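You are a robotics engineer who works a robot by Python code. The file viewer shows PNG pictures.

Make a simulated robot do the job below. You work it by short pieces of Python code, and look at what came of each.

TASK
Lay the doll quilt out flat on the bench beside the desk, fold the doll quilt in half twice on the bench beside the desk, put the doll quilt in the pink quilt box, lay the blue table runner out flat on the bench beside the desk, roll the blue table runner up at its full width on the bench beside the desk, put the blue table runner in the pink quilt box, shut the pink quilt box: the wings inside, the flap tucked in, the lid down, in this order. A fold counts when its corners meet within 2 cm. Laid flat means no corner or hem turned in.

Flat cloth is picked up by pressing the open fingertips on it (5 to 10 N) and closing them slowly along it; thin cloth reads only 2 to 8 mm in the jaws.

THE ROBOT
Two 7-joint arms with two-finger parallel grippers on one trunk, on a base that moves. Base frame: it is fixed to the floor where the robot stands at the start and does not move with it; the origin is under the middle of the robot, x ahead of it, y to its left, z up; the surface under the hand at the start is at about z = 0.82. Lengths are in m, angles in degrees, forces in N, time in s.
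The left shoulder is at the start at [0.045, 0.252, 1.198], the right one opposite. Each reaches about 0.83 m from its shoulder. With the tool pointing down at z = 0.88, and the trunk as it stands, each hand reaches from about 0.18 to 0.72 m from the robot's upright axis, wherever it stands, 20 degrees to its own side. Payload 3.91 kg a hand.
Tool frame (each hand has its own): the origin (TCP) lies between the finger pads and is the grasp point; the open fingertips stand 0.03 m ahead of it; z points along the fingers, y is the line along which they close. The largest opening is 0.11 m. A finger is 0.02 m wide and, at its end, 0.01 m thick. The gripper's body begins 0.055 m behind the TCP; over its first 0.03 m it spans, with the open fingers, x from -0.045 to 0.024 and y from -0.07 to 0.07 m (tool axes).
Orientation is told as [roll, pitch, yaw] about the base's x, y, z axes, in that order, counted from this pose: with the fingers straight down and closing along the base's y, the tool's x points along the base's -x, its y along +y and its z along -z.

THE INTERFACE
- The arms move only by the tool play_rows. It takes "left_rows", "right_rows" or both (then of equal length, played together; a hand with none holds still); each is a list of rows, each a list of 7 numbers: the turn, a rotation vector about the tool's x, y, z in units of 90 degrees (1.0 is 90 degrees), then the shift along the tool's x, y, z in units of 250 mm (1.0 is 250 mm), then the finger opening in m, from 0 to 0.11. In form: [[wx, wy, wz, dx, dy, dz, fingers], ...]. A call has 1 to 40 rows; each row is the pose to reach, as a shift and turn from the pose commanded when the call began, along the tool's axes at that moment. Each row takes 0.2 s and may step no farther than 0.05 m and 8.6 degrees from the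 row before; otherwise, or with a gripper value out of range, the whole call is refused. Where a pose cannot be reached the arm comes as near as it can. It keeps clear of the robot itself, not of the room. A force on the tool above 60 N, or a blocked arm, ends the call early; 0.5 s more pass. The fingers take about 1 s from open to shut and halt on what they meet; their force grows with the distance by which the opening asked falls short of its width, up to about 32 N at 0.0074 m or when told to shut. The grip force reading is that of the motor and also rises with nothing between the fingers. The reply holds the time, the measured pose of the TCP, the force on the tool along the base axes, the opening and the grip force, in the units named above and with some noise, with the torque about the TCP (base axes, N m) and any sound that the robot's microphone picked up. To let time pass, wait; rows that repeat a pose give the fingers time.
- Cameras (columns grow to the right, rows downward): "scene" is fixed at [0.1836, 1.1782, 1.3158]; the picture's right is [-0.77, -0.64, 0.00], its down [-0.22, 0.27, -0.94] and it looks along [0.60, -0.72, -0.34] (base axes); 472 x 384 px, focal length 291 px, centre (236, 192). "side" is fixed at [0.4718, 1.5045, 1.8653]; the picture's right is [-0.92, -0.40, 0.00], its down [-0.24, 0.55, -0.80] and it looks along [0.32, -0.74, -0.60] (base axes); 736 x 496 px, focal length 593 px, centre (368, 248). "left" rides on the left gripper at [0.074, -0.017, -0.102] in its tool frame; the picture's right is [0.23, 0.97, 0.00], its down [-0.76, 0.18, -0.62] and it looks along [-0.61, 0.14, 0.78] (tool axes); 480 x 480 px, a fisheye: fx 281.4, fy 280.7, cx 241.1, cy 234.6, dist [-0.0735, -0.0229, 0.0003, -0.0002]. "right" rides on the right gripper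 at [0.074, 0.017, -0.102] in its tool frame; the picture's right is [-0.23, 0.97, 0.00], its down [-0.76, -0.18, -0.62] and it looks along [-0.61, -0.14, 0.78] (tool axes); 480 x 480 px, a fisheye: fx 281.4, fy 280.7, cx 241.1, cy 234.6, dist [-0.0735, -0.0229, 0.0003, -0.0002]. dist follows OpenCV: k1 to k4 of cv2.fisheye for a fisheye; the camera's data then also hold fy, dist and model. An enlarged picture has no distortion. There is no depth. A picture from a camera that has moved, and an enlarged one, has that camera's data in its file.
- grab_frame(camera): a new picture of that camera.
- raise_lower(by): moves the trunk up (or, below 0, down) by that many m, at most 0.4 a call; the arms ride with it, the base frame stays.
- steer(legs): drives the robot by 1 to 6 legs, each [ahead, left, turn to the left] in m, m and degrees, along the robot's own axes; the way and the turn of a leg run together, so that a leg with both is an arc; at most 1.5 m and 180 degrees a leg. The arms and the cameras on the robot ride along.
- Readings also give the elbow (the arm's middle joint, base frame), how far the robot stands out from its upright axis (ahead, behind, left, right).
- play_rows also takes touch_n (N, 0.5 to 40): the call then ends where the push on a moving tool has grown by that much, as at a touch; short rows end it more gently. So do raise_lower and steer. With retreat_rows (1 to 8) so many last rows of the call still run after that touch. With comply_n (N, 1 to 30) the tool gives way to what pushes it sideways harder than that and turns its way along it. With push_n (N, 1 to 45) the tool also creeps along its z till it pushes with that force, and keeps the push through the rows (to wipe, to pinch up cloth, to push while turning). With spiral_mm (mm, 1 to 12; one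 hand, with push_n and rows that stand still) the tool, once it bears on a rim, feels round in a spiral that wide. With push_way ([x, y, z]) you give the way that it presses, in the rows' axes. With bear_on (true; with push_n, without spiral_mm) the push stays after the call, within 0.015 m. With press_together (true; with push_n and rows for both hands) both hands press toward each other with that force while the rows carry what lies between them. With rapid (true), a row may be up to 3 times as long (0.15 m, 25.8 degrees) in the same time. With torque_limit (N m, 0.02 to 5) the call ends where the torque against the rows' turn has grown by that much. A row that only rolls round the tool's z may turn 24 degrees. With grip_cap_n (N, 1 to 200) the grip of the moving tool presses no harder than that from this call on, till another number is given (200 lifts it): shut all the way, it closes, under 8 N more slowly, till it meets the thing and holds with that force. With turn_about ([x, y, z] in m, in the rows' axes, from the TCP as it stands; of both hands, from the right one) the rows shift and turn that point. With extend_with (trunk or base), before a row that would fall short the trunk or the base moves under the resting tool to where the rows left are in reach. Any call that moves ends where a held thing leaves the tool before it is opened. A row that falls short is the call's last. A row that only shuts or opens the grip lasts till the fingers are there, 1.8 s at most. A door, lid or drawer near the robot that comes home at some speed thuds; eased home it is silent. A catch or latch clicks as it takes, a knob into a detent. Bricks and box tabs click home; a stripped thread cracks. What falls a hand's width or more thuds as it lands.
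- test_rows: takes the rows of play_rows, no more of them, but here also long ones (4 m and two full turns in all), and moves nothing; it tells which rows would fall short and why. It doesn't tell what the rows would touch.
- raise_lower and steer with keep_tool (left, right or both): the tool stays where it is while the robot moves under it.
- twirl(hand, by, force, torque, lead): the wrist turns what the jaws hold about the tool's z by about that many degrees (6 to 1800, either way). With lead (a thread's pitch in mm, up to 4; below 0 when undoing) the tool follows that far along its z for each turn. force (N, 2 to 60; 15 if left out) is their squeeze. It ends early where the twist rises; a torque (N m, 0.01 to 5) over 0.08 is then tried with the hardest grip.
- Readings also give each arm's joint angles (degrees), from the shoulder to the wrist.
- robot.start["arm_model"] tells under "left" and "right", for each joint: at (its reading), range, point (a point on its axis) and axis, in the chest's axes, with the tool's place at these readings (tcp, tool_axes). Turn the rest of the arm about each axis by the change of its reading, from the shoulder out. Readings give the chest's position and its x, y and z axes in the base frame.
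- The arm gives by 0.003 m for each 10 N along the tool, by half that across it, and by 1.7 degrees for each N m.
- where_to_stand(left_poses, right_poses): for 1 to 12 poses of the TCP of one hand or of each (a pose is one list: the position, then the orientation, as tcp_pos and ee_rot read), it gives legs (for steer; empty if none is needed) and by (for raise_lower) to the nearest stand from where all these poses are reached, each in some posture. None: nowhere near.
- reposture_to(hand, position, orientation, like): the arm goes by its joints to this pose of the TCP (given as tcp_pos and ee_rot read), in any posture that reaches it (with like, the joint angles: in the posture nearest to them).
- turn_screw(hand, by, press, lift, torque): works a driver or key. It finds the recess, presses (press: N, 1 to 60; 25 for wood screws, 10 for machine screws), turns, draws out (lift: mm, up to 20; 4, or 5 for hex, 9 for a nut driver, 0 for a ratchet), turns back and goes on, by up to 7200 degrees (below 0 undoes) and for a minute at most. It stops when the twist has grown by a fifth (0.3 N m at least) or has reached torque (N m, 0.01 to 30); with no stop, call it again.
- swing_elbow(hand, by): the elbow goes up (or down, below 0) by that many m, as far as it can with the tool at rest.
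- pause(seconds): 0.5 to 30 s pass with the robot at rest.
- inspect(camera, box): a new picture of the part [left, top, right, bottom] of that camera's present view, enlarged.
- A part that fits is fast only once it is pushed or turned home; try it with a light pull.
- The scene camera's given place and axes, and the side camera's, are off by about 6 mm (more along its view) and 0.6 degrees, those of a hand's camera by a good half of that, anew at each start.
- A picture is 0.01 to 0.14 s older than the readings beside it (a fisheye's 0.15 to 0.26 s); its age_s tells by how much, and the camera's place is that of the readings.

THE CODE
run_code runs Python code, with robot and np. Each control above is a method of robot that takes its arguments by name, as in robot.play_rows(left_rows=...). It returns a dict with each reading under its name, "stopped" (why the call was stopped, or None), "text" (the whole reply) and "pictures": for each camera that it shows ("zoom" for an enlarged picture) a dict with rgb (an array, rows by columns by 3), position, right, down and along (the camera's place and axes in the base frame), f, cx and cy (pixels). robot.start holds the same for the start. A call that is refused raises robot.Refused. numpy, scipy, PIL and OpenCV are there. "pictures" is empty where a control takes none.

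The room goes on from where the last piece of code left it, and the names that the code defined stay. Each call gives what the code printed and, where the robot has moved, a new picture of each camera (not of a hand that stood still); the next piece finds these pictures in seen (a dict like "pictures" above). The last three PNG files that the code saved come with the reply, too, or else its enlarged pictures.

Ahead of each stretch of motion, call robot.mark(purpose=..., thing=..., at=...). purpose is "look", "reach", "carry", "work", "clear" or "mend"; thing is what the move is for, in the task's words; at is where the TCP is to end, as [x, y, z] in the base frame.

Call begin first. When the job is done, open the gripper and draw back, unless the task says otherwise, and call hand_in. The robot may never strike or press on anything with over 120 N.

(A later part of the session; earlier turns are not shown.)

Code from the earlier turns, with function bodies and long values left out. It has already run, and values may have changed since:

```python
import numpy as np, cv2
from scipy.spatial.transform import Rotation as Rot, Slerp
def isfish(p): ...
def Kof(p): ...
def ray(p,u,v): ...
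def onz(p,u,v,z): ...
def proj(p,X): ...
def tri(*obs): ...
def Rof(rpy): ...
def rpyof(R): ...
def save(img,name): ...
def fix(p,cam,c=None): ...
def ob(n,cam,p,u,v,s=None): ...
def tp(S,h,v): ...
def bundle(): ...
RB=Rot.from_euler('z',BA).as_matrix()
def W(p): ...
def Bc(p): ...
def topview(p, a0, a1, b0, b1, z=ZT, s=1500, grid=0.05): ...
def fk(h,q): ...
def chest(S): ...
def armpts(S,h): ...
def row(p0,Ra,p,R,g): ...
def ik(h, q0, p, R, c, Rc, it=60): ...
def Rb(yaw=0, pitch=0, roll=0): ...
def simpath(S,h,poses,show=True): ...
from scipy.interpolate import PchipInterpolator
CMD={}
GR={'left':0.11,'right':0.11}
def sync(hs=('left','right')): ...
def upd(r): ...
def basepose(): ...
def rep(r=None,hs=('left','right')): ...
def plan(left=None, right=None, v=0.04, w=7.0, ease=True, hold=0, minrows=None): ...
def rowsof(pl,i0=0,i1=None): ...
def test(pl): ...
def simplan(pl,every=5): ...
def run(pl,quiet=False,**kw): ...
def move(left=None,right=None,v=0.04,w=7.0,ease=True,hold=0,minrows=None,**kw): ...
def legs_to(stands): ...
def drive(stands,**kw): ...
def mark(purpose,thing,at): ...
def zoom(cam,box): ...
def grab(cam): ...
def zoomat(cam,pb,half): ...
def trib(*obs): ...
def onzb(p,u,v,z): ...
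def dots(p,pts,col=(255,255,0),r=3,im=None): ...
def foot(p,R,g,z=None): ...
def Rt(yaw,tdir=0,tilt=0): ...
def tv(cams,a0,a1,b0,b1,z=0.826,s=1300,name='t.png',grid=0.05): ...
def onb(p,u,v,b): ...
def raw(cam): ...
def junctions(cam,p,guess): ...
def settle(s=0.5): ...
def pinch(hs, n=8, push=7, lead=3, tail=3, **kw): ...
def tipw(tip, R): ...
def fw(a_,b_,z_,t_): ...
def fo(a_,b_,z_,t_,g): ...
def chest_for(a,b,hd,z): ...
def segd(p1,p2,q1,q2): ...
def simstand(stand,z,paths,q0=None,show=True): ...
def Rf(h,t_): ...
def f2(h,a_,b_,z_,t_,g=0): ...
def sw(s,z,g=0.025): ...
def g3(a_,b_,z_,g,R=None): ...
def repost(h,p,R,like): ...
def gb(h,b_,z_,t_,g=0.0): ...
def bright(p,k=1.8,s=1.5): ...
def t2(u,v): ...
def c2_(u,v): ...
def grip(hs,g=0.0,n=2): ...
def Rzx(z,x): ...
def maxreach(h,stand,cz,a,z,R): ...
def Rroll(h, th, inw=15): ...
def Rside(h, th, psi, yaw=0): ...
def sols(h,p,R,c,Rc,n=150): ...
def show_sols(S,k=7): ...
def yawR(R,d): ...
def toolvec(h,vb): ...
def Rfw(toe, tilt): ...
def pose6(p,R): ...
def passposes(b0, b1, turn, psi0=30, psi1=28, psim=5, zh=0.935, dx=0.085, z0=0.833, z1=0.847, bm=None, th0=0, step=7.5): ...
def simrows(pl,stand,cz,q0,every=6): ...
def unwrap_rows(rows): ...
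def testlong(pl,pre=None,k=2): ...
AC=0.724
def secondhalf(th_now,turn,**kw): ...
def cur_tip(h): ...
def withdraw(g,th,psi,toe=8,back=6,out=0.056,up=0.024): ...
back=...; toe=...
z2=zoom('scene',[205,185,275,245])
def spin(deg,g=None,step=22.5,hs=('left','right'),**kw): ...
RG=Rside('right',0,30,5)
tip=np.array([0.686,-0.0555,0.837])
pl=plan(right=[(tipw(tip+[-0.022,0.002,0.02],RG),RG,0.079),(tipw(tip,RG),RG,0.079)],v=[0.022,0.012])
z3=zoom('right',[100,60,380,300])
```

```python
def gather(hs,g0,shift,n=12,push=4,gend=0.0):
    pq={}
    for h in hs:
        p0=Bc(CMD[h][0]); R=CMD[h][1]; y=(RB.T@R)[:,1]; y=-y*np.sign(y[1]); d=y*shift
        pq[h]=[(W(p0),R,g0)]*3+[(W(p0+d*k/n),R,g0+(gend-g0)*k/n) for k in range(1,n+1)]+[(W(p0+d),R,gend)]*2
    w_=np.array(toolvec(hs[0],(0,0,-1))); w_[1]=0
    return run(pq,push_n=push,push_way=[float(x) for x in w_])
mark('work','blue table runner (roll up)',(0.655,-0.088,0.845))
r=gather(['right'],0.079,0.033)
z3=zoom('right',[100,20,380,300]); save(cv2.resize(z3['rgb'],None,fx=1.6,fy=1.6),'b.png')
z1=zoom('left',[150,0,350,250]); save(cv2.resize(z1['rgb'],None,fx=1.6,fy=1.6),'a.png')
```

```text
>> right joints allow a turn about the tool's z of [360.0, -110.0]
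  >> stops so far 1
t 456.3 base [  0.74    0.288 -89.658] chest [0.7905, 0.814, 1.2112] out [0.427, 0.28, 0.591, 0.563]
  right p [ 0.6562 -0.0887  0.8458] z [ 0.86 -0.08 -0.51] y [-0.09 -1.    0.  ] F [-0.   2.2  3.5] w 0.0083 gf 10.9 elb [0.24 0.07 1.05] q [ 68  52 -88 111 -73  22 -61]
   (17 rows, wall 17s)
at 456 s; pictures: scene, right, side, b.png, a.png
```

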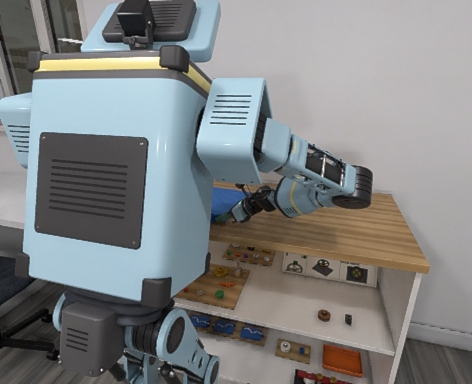

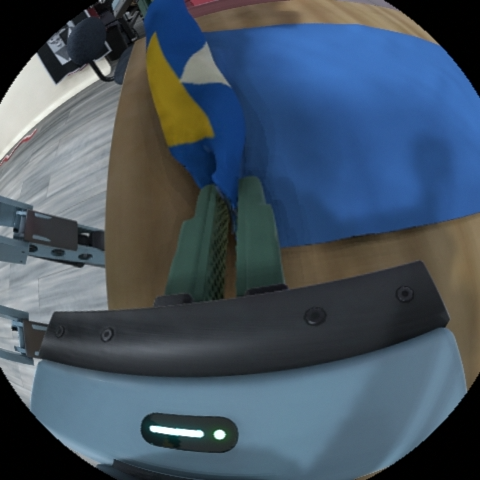

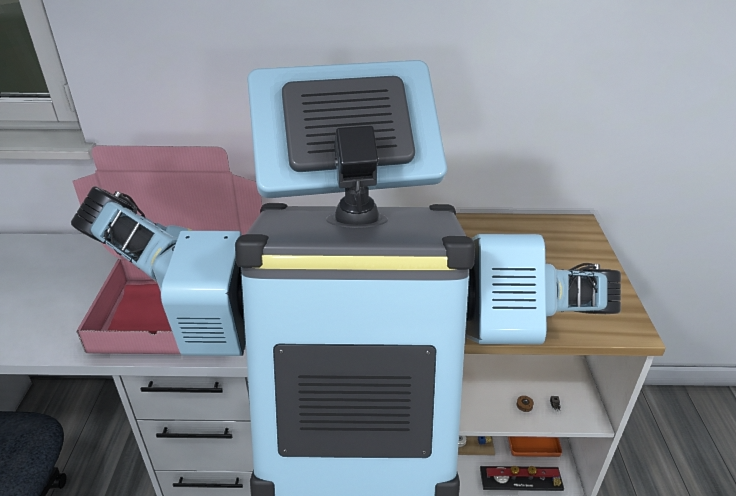

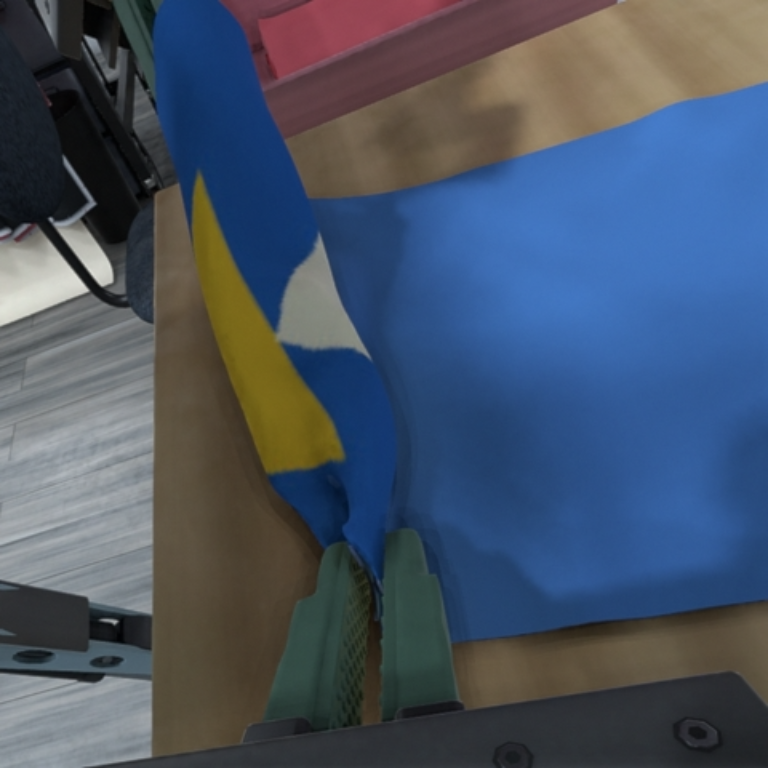

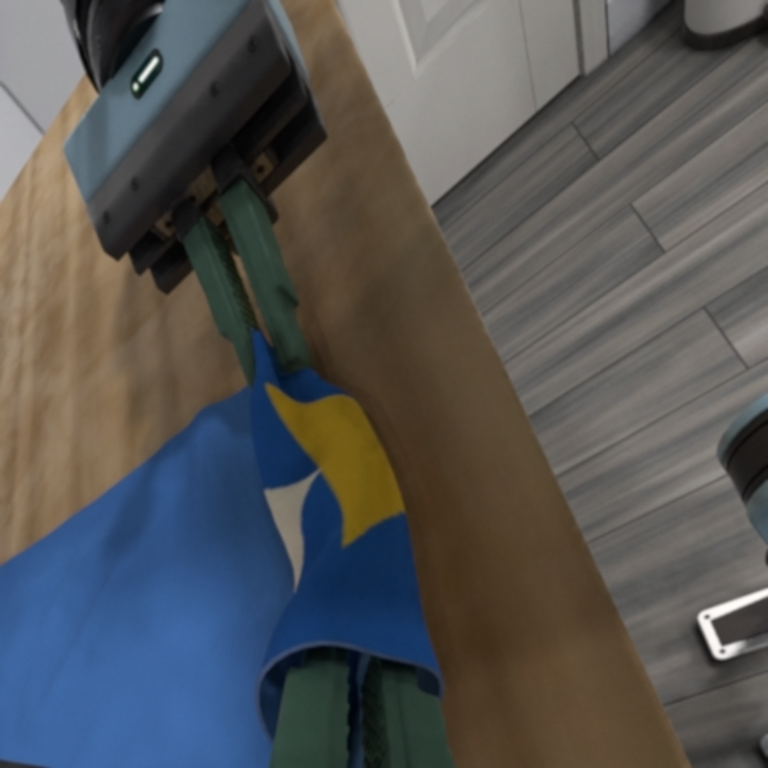

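```python
print(cur_tip('left'),cur_tip('right'))
pL_=Bc(CMD['left'][0]); pR_=Bc(CMD['right'][0]); RG0=Rside('right',0,30,0)
pl=plan(right=[(pR_+[0,0,0.004],None,0),(pR_+[-0.05,-0.004,0.005],RG0,0),(pR_+[-0.052,-0.004,0.005],RG0,0)],
        left=[(pL_+[0,-0.004,-0.008],None,0.005),(pL_+[0.004,-0.010,-0.016],None,0.005),(pL_+[0.012,-0.010,0.0],None,0.005)],v=[0.01,0.008,0.012],minrows=[2,1,1],ease=False)
if test(pl): r=run(pl)
tv(['left','right'],0.52,0.98,-0.55,0.03,z=0.826,s=1300,name='a.png')
```

```text
[ 0.87 -0.07  0.87] [ 0.6819 -0.091   0.8306]
10 rows: every row is in reach
  >> left joints allow a turn about the tool's z of [360.0, -10.0]
  >> right joints allow a turn about the tool's z of [320.0, -100.0]
  >> stops so far 1
t 458.8 base [  0.74    0.288 -89.658] chest [0.7916, 0.8131, 1.2105] out [0.434, 0.28, 0.593, 0.589]
  left p [ 0.9064 -0.0785  0.8839] z [-0.83 -0.12 -0.54] y [ 0.32  0.69 -0.65] F [-0.8  0.5  0.2] w 0.0045 gf 0.1 elb [1.26 0.04 1.21] q [ 119   54 -147  119   32   15  158]
  right p [ 0.6043 -0.092   0.8499] z [ 0.86 -0.   -0.51] y [-0. -1.  0.] F [ 0.2 -0.5 -0.2] w 0.0079 gf 8.6 elb [0.23 0.09 1.06] q [ 63  58 -79 108 -59  35 -80]
   (10 rows, wall 12s)
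at 459 s; pictures: scene, right, left, side, a.png
```

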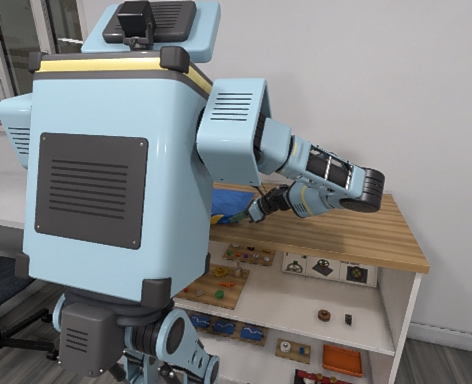

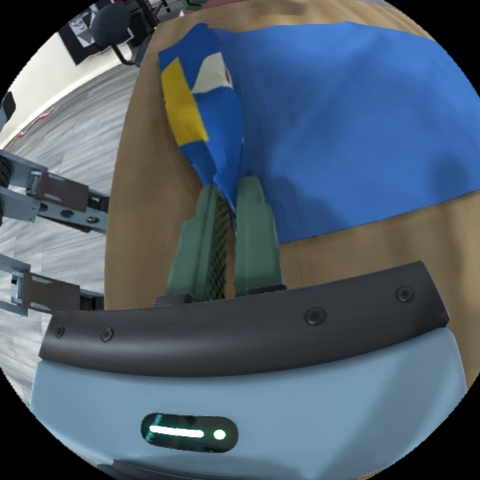

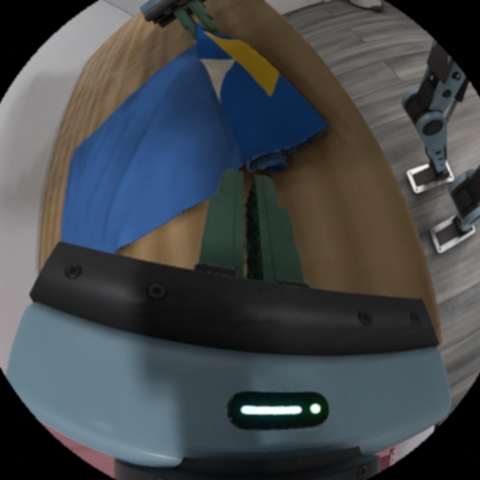

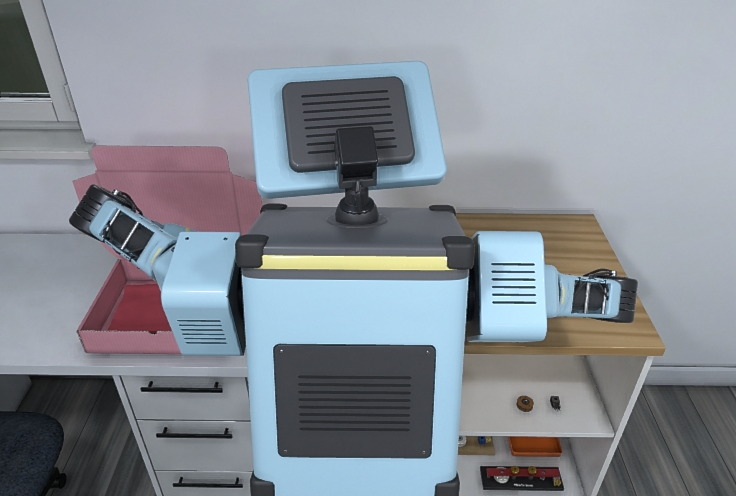

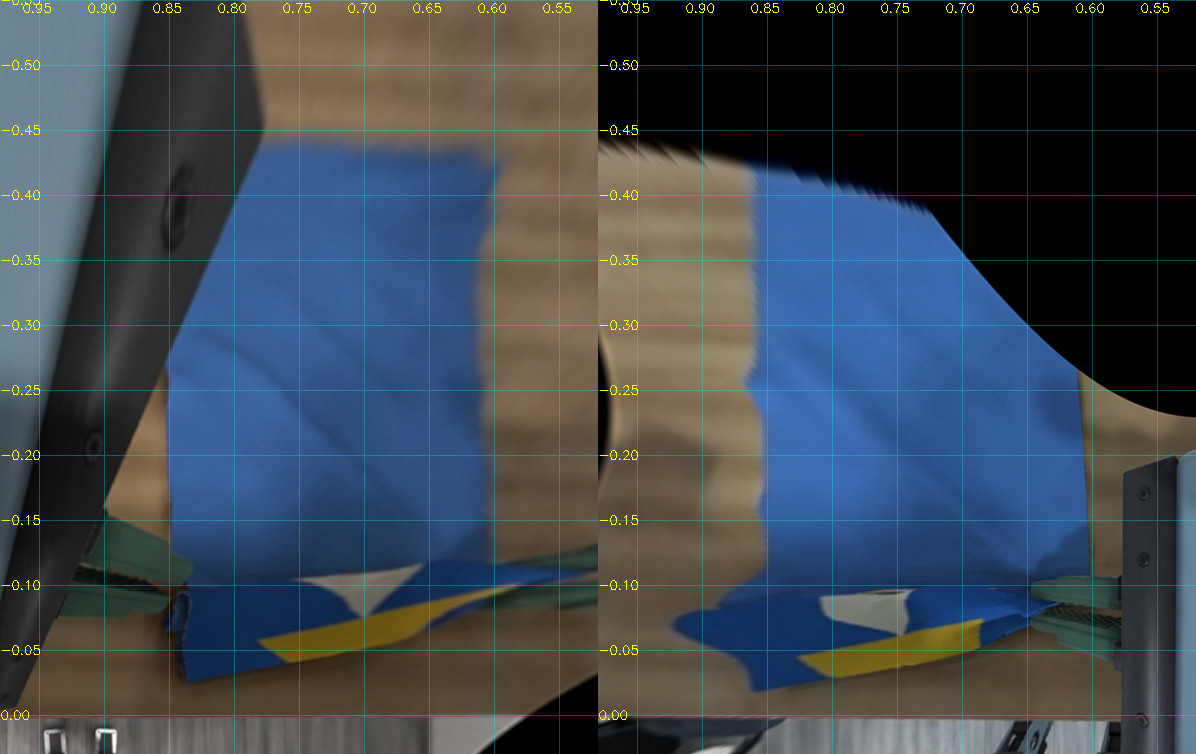

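```python
mark('reach','blue table runner (left end of the roll)',(0.845,-0.06,0.85))
r=spin(-135,g=0.03,hs=('left',),quiet=True)
z1=zoomat('left',(0.845,-0.06,0.832),0.05); save(cv2.resize(bright(z1)[::-1,::-1],None,fx=1.2,fy=1.2),'b.png')
r=spin(-157,g=0.075,hs=('left',),quiet=True)
LG=Rside('left',0,30,0); tip=np.array([0.816,-0.062,0.838])
pl=plan(left=[(tipw(tip+[0.022,0.0,0.024],LG),LG,0.08)],v=0.022)
if test(pl): r=run(pl)
z1=zoom('left',[100,60,380,300]); save(cv2.resize(z1['rgb'],None,fx=1.6,fy=1.6),'a.png')
im=topview(grab('left'),0.70,0.92,-0.16,0.02,z=0.832,s=3500,grid=0.02); save(im,'c.png')
```

```text
6 rows: every row is in reach
  >> left joints allow a turn about the tool's z of [110.0, -330.0]
  >> stops so far 1
t 463.9 base [  0.74    0.288 -89.658] chest [0.7916, 0.8129, 1.2105] out [0.434, 0.28, 0.593, 0.589]
  left p [ 0.8629 -0.0627  0.874 ] z [-0.86 -0.   -0.51] y [-0.  1. -0.] F [ 0.3 -0.1  0.4] w 0.0793 gf 0.1 elb [1.27 0.1  1.08] q [ 68  60 -86 117 -66  29 -69]
   (6 rows, wall 6s)
at 464 s; pictures: scene, left, side, b.png, a.png, c.png
```

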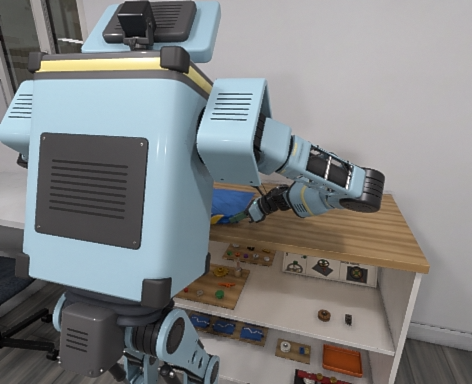

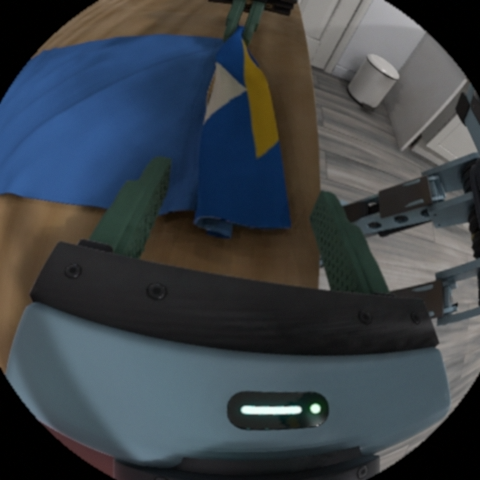

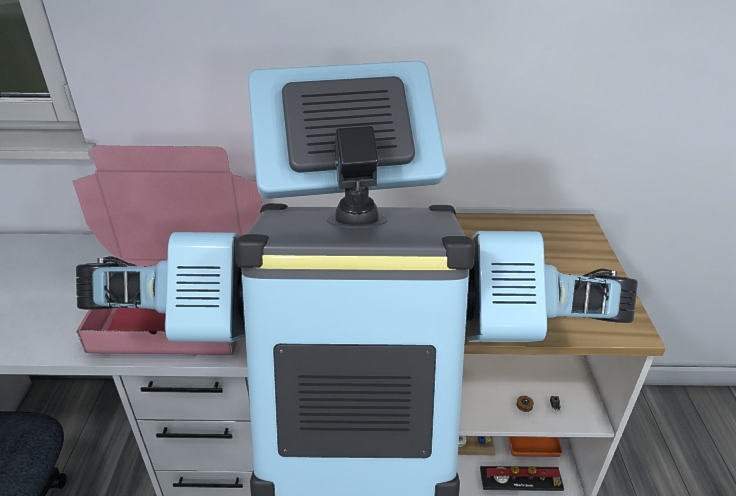

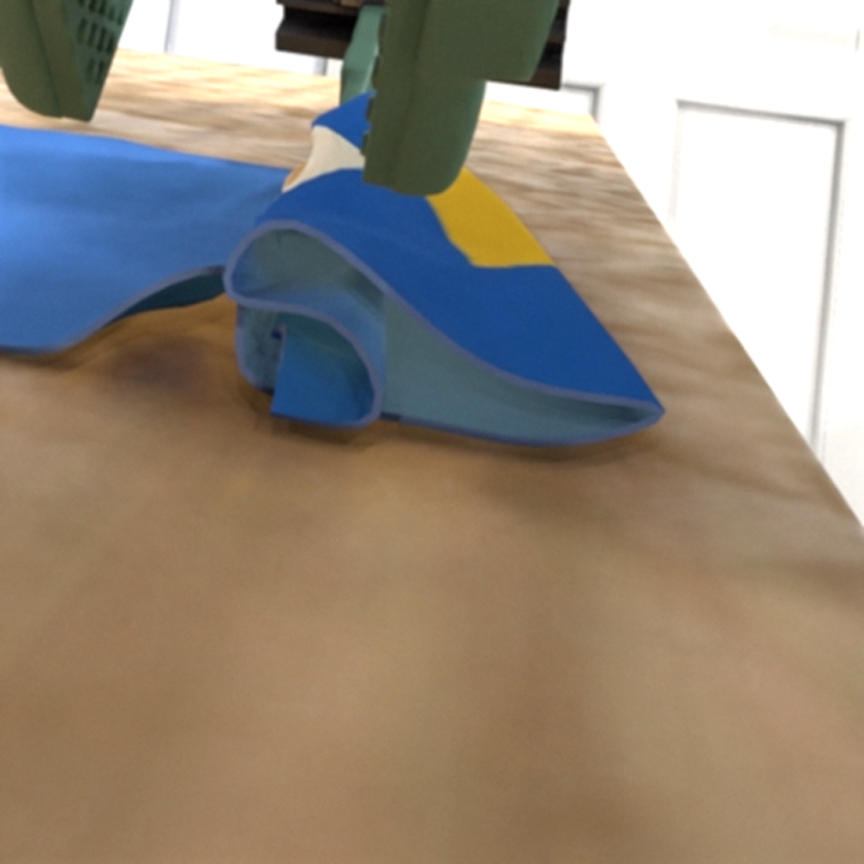

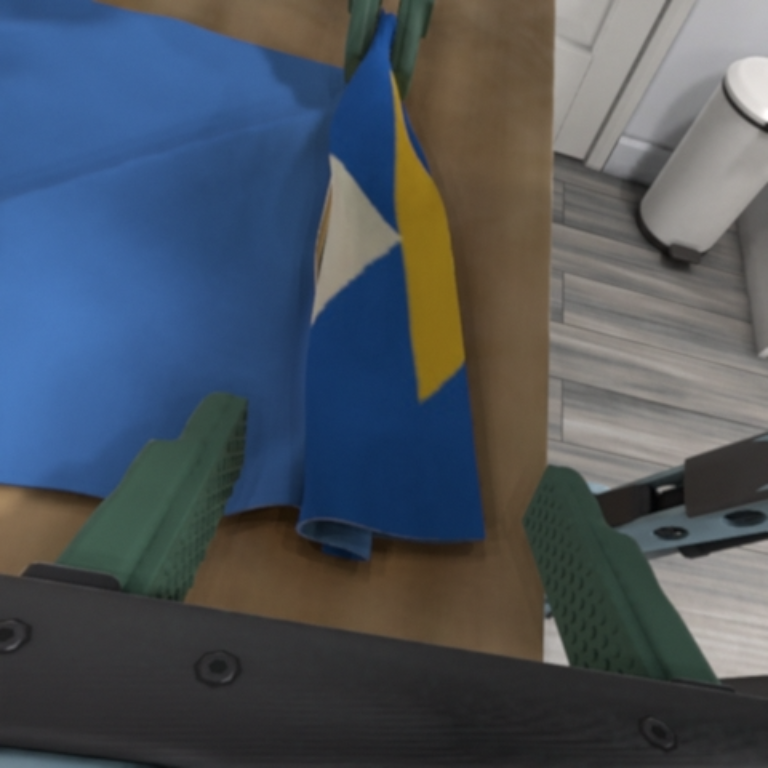

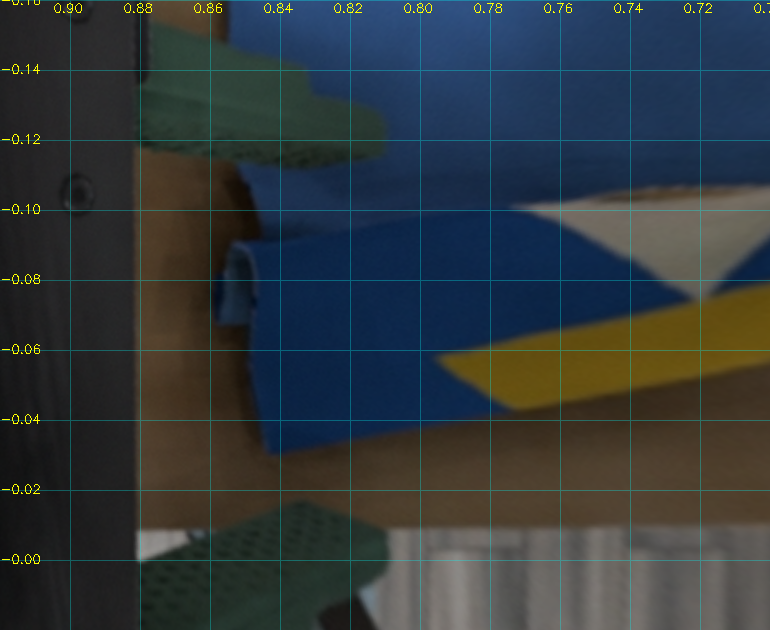

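```python
pl=plan(left=[(tipw(tip+[-0.002,0,0],LG),LG,0.08)],v=0.012)
r=run(pl,quiet=True)
mark('work','blue table runner (roll up)',(0.84,-0.093,0.845))
r=gather(['left'],0.08,0.031)
print(cur_tip('left'),cur_tip('right'))
z1=zoom('left',[130,0,370,260]); save(cv2.resize(z1['rgb'],None,fx=1.6,fy=1.6),'a.png')
z3=zoom('right',[100,0,340,260]); save(cv2.resize(z3['rgb'],None,fx=1.6,fy=1.6),'b.png')
```

```text
>> left joints allow a turn about the tool's z of [100.0, -330.0]
  >> stops so far 1
t 468.8 base [  0.74    0.288 -89.658] chest [0.7915, 0.8137, 1.2114] out [0.438, 0.28, 0.564, 0.589]
  left p [ 0.8391 -0.0946  0.8448] z [-0.86  0.   -0.5 ] y [0. 1. 0.] F [-1.  -0.   1.7] w 0.0108 gf 31.9 elb [1.23 0.07 1.05] q [ 67  52 -84 107 -63  30 -74]
   (17 rows, wall 15s)
[ 0.8131 -0.0945  0.8297] [ 0.6302 -0.0927  0.8358]
at 469 s; pictures: scene, left, side, a.png, b.png
```

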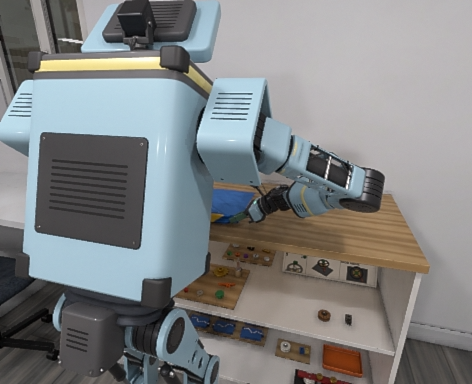

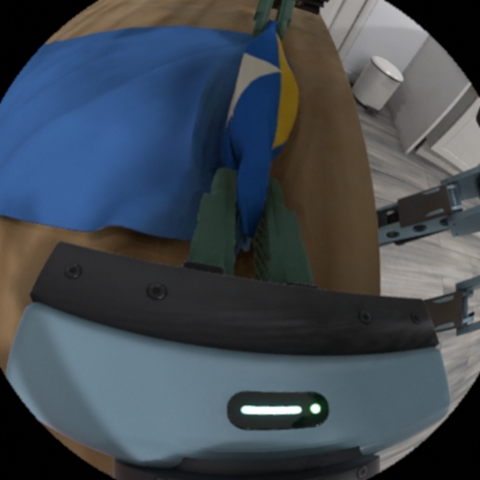

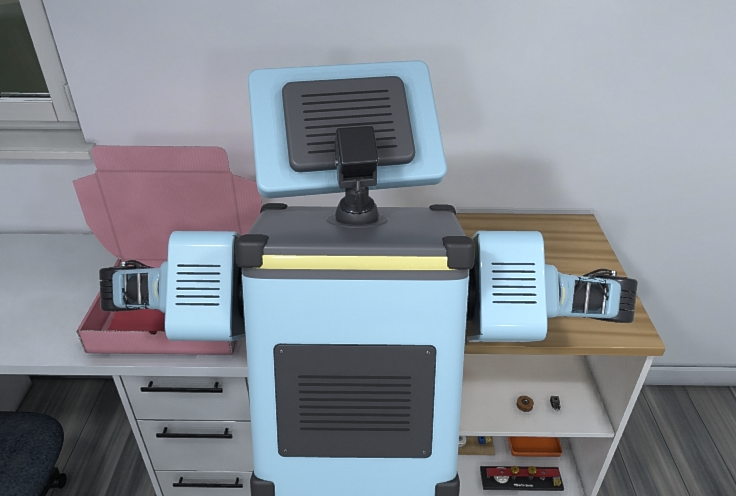

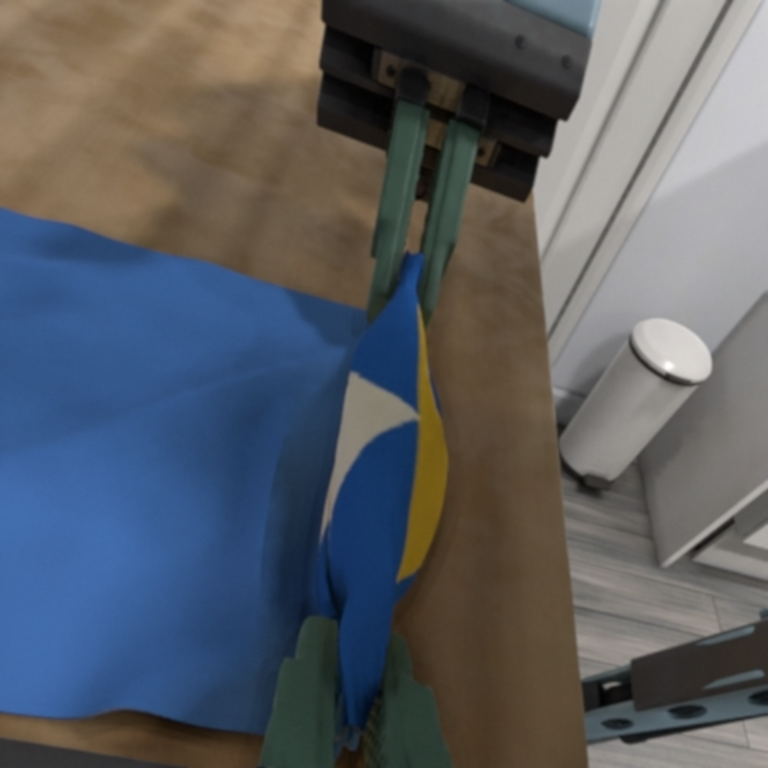

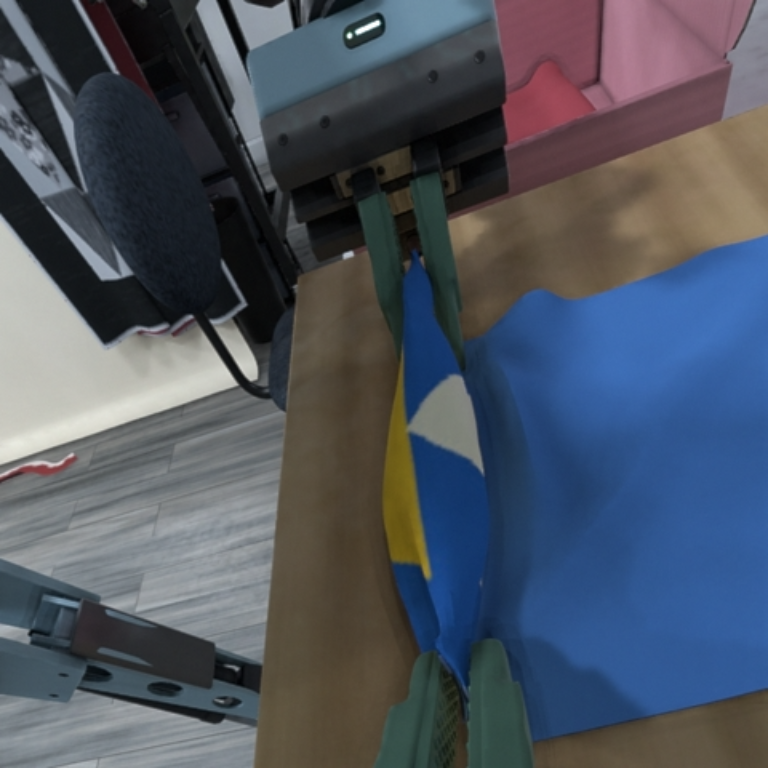

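```python
def passposes(b0,b1,turn,psi0=30,psi1=30,psim=8,zh=0.93,dx=0.085,z0=0.833,z1=0.847,bm=None,th0=0,step=7.8,toe=5,ac=None):
    ac=AC if ac is None else ac
    bm=min(b0,b1)-0.04 if bm is None else bm
    K=np.array([[0,b0,z0,psi0,th0,0],[1,b0-0.010,z0+0.033,psi0-5,th0+10,0],[2,(b0+bm)/2-0.008,zh-0.025,psim+8,th0+45,0],[3,bm,zh,psim,th0+100,0],[4,bm,zh,psim,th0+turn-110,0],[5,(bm+b1)/2,zh-0.025,psim+8,th0+turn-50,toe*.4],[6,b1-0.004,z1+0.02,psi1-5,th0+turn-14,toe*.85],[7,b1,z1,psi1,th0+turn,toe]])
    d=np.maximum(np.hypot(np.diff(K[:,4]),np.diff(K[:,3]))/step,np.hypot(np.diff(K[:,1]),np.diff(K[:,2]))/0.014); T=np.r_[0,np.cumsum(d)]
    N=int(np.ceil(T[-1]))+1
    while True:
        X=PchipInterpolator(T,K[:,1:])(np.linspace(0,T[-1],N+1)[1:]); out={}
        for h,s in (('left',1),('right',-1)):
            out[h]=[]
            for b,z,psi,th,to in X:
                R=Rside(h,th,psi,to); out[h].append((W(tipw((ac+s*dx,b,z),R)),R,0.0))
        if max(np.degrees(Rot.from_matrix(out['left'][i][1].T@out['left'][i+1][1]).magnitude()) for i in range(N-1))<8.3: return out,X
        N+=1
AC=0.722
for turn in (335,328,320,310):
    pp,X=passposes(-0.094,-0.082,turn,dx=0.092,z0=0.833,z1=0.848,bm=-0.13,psi1=31)
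    print(turn,len(X))
    if testlong(pp): break
k=int(np.argmin(abs(X[:,3]-165)))+1
P1_={h:pp[h][:k] for h in pp}; P2_={h:pp[h][k:] for h in pp}
mark('work','blue table runner (roll up)',Bc(pp['left'][-1][0]))
if test(P1_):
    r=run(P1_)
    z2=zoom('scene',[205,170,285,235]); save(cv2.resize(z2['rgb'],None,fx=2,fy=2),'a.png')
```

```text
335 47
24 rows: every row is in reach
24 rows: every row is in reach
  >> left joints allow a turn about the tool's z of [260.0, -160.0]
  >> right joints allow a turn about the tool's z of [160.0, -260.0]
  >> stops so far 1
t 474.1 base [  0.74    0.288 -89.658] chest [0.7914, 0.8135, 1.2118] out [0.477, 0.28, 0.572, 0.588]
  left p [ 0.8439 -0.13    0.9332] z [-0.99 -0.01 -0.15] y [-0.03 -0.97  0.22] F [-1.7 -0.5  0.5] w 0.006 gf 19.5 elb [1.24 0.04 1.11] q [  85   53 -102  102    0   36   44]
  right p [ 0.6017 -0.1291  0.9332] z [ 0.99  0.   -0.14] y [-0.03  0.98 -0.22] F [ 2.7 -0.2  0.2] w 0.0066 gf 4.2 elb [0.22 0.06 1.11] q [ 82  58 -98 101  -3  42  46]
   (24 rows, wall 27s)
at 474 s; pictures: scene, right, left, side, a.png
```

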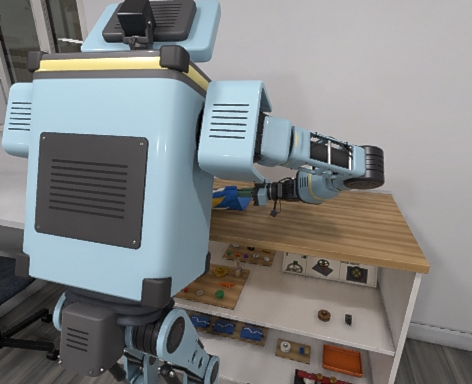

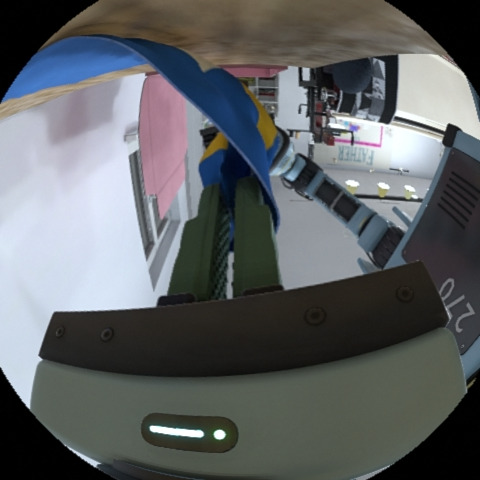

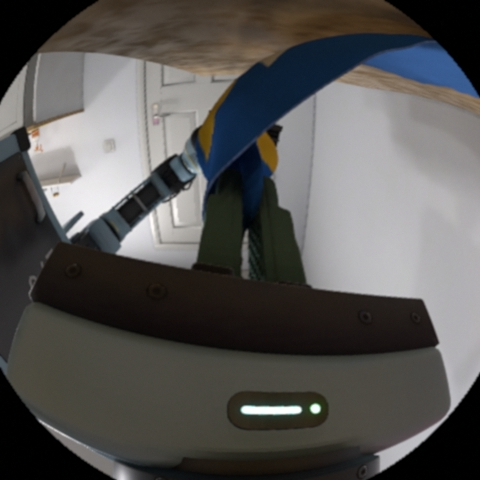

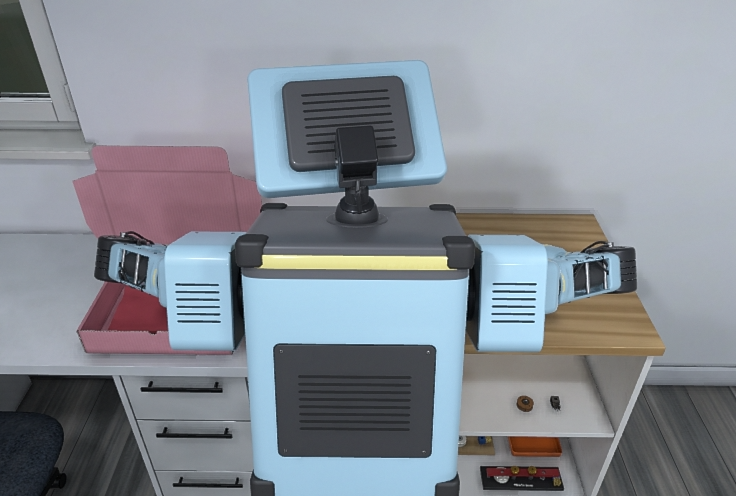

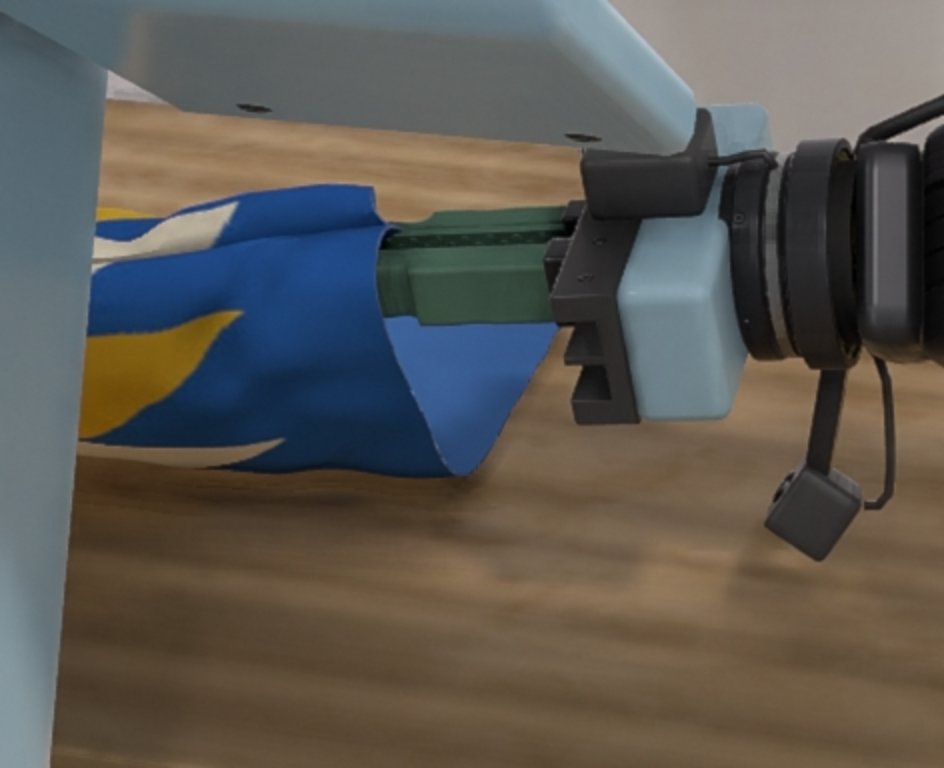

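```python
for turn in (335,330,324,316):
    P2_=secondhalf(X[k-1,3],turn,b0=-0.094,b1=-0.082,dx=0.091,z0=0.833,z1=0.848,bm=-0.13,psi1=31)
    for h in P2_: P2_[h][0]=(P2_[h][0][0],P2_[h][0][1],0.0035 if h=='right' else 0.0)
    if test(P2_): break
print(turn); TH=turn
r=run(P2_)
z2=zoom('scene',[205,185,275,245]); save(cv2.resize(z2['rgb'],None,fx=2,fy=2),'a.png')
```

```text
23 rows: every row is in reach
335
  >> left joints allow a turn about the tool's z of [360.0, -20.0]
  >> right joints allow a turn about the tool's z of [0.0, -360.0]
  >> stops so far 1
t 479.1 base [  0.74    0.288 -89.658] chest [0.7915, 0.8132, 1.2113] out [0.423, 0.28, 0.549, 0.569]
  left p [ 0.8388 -0.0798  0.8627] z [-0.85 -0.08 -0.52] y [ 0.14  0.92 -0.36] F [-0.6  0.4 -0.4] w 0.0049 gf 32.0 elb [ 1.21 -0.01  1.18] q [ 108   44 -138  115   51   11  166]
  right p [ 0.6056 -0.0792  0.8614] z [ 0.85 -0.07 -0.52] y [ 0.14 -0.92  0.36] F [ 0.2 -0.6 -0.3] w 0.0044 gf 25.3 elb [0.26 0.01 1.19] q [ 112   48 -145  115   41   17  174]
   (23 rows, wall 38s)
at 479 s; pictures: scene, right, left, side, a.png
```

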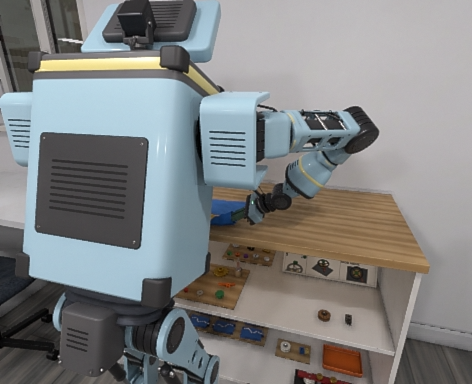

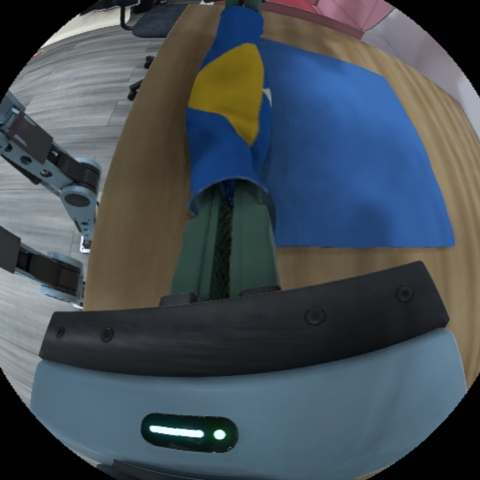

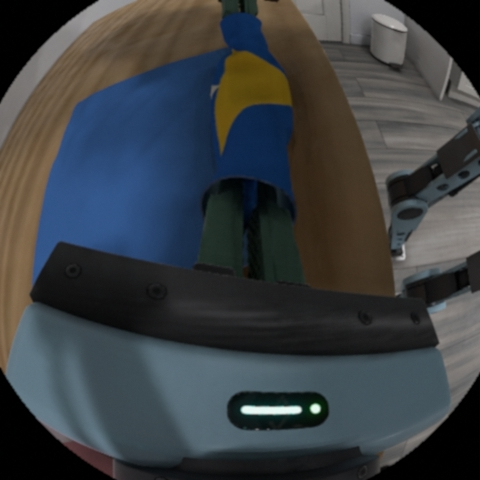

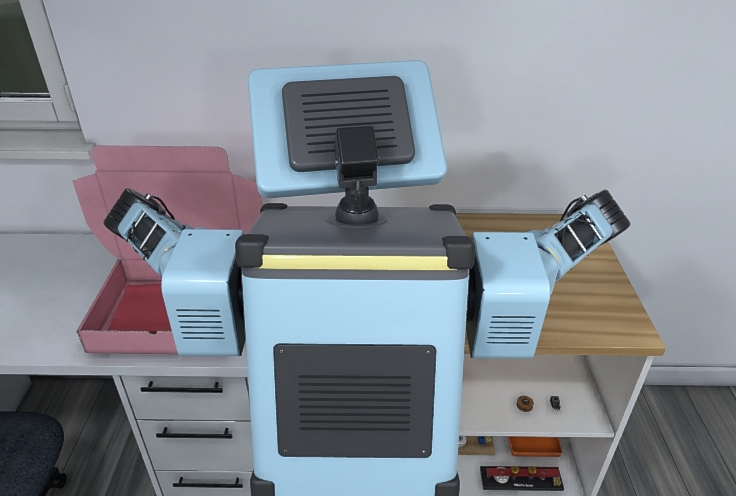

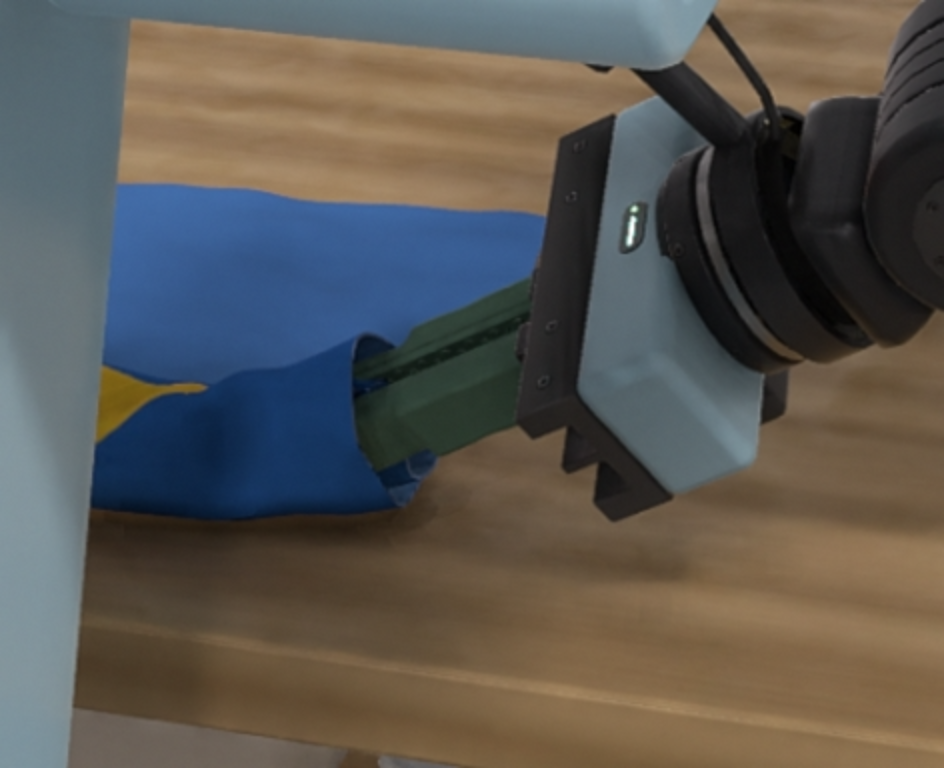

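```python
def withdraw1(h,g,th,psi,toe0,toe,back,out=0.05,up=0.022):
    s=1 if h=='left' else -1; T=cur_tip(h)
    R0_=Rside(h,th-1,psi,toe0); R1=Rside(h,th-back,psi,toe); R2=Rside(h,th-back-14,psi,toe)
    return plan(**{h:[(tipw(T,R0_),R0_,g),(tipw(T+[s*(out-0.010),0,0],R1),R1,g),(tipw(T+[s*(out+0.006),0,up],R2),R2,g)]},v=[0.01,0.008,0.014],minrows=[3,1,1],ease=False)
for toe,back in ((9,5),(11,8),(12,13)):
    pl=withdraw1('right',0.010,335,31,5,toe,back,out=0.046)
    if test(pl): break
mark('clear','blue table runner (new grip for the next turn)',Bc(pl['right'][-1][0]))
r=run(pl,quiet=True); THR=335-back-14
tv(['left','right'],0.52,0.92,-0.40,0.03,z=0.826,s=1400,name='a.png')
r=spin(-135,g=0.05,hs=('right',)); THR-=135; print(THR,toe)
z3=zoomat('right',(0.61,-0.08,0.835),0.05); save(cv2.resize(bright(z3)[::-1,::-1],None,fx=1.2,fy=1.2),'b.png')
```

```text
10 rows: every row is in reach
  >> right joints allow a turn about the tool's z of [130.0, -280.0]
  >> stops so far 1
t 483.3 base [  0.74    0.288 -89.658] chest [0.79, 0.8132, 1.2104] out [0.423, 0.28, 0.55, 0.627]
  right p [ 0.554  -0.0771  0.8839] z [ 0.85 -0.14 -0.51] y [0.16 0.99 0.01] F [-0.5 -0.3  0.1] w 0.0506 gf 0.1 elb [0.19 0.1  1.16] q [  96   69 -118  118  -30   19   82]
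   (6 rows, wall 10s)
181 9
at 483 s; pictures: scene, right, side, a.png, b.png
```

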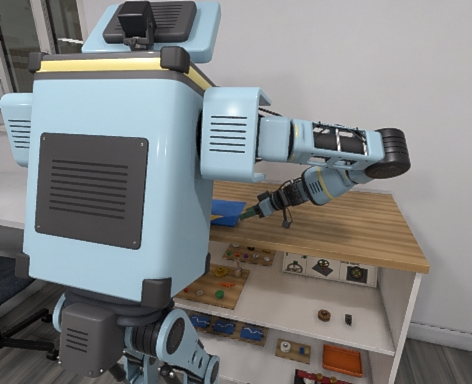

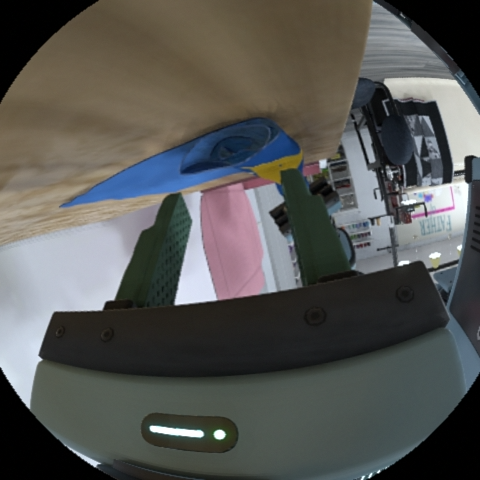

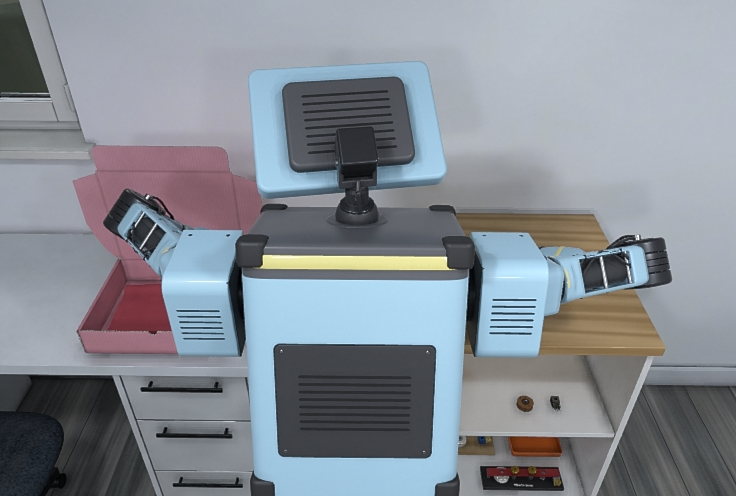

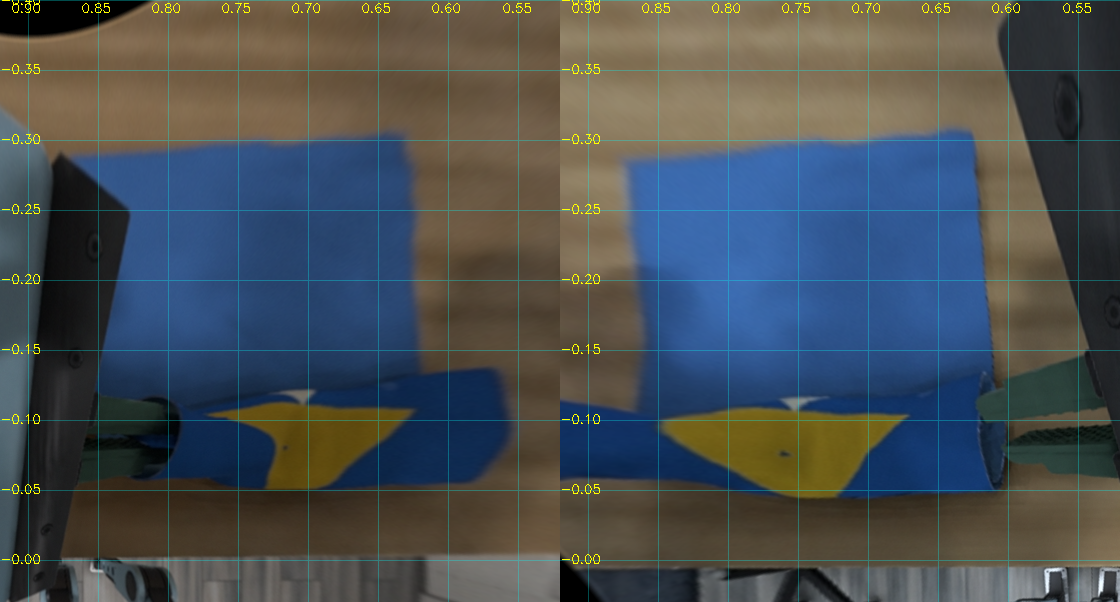

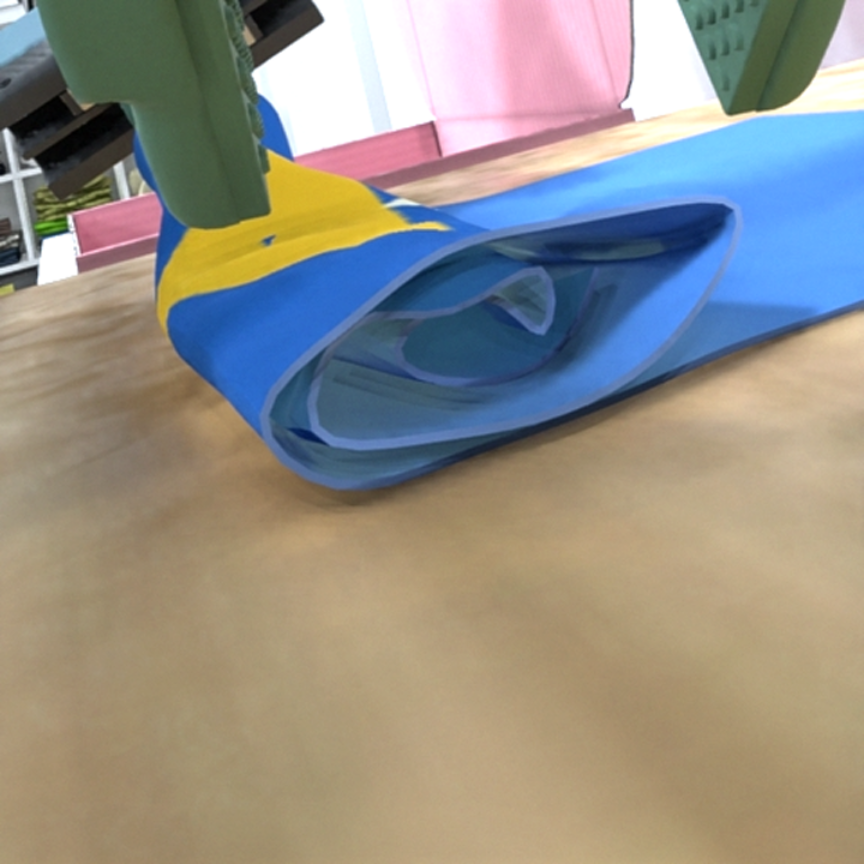

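```python
mark('reach','blue table runner (right end of the roll)',(0.615,-0.086,0.85))
r=spin(-163,g=0.08,hs=('right',),quiet=True)
RG=Rside('right',0,30,0); tip=np.array([0.643,-0.086,0.838])
pl=plan(right=[(tipw(tip+[-0.03,0.0,0.024],RG),RG,0.088)],v=0.022)
if test(pl): r=run(pl)
im=topview(grab('right'),0.54,0.78,-0.17,0.0,z=0.834,s=3500,grid=0.02); save(im,'c.png')
z3=zoom('right',[100,40,380,300]); save(cv2.resize(z3['rgb'],None,fx=1.6,fy=1.6),'b.png')
```

```text
6 rows: every row is in reach
  >> right joints allow a turn about the tool's z of [310.0, -100.0]
  >> stops so far 1
t 487.2 base [  0.74    0.288 -89.658] chest [0.7912, 0.8142, 1.2097] out [0.431, 0.28, 0.549, 0.604]
  right p [ 0.5864 -0.0854  0.8757] z [ 0.86 -0.   -0.5 ] y [-0. -1.  0.] F [ 0.4 -0.1  0.7] w 0.0883 gf 0.1 elb [0.21 0.11 1.08] q [ 63  62 -77 112 -58  36 -78]
   (6 rows, wall 9s)
at 487 s; pictures: scene, right, side, c.png, b.png
```

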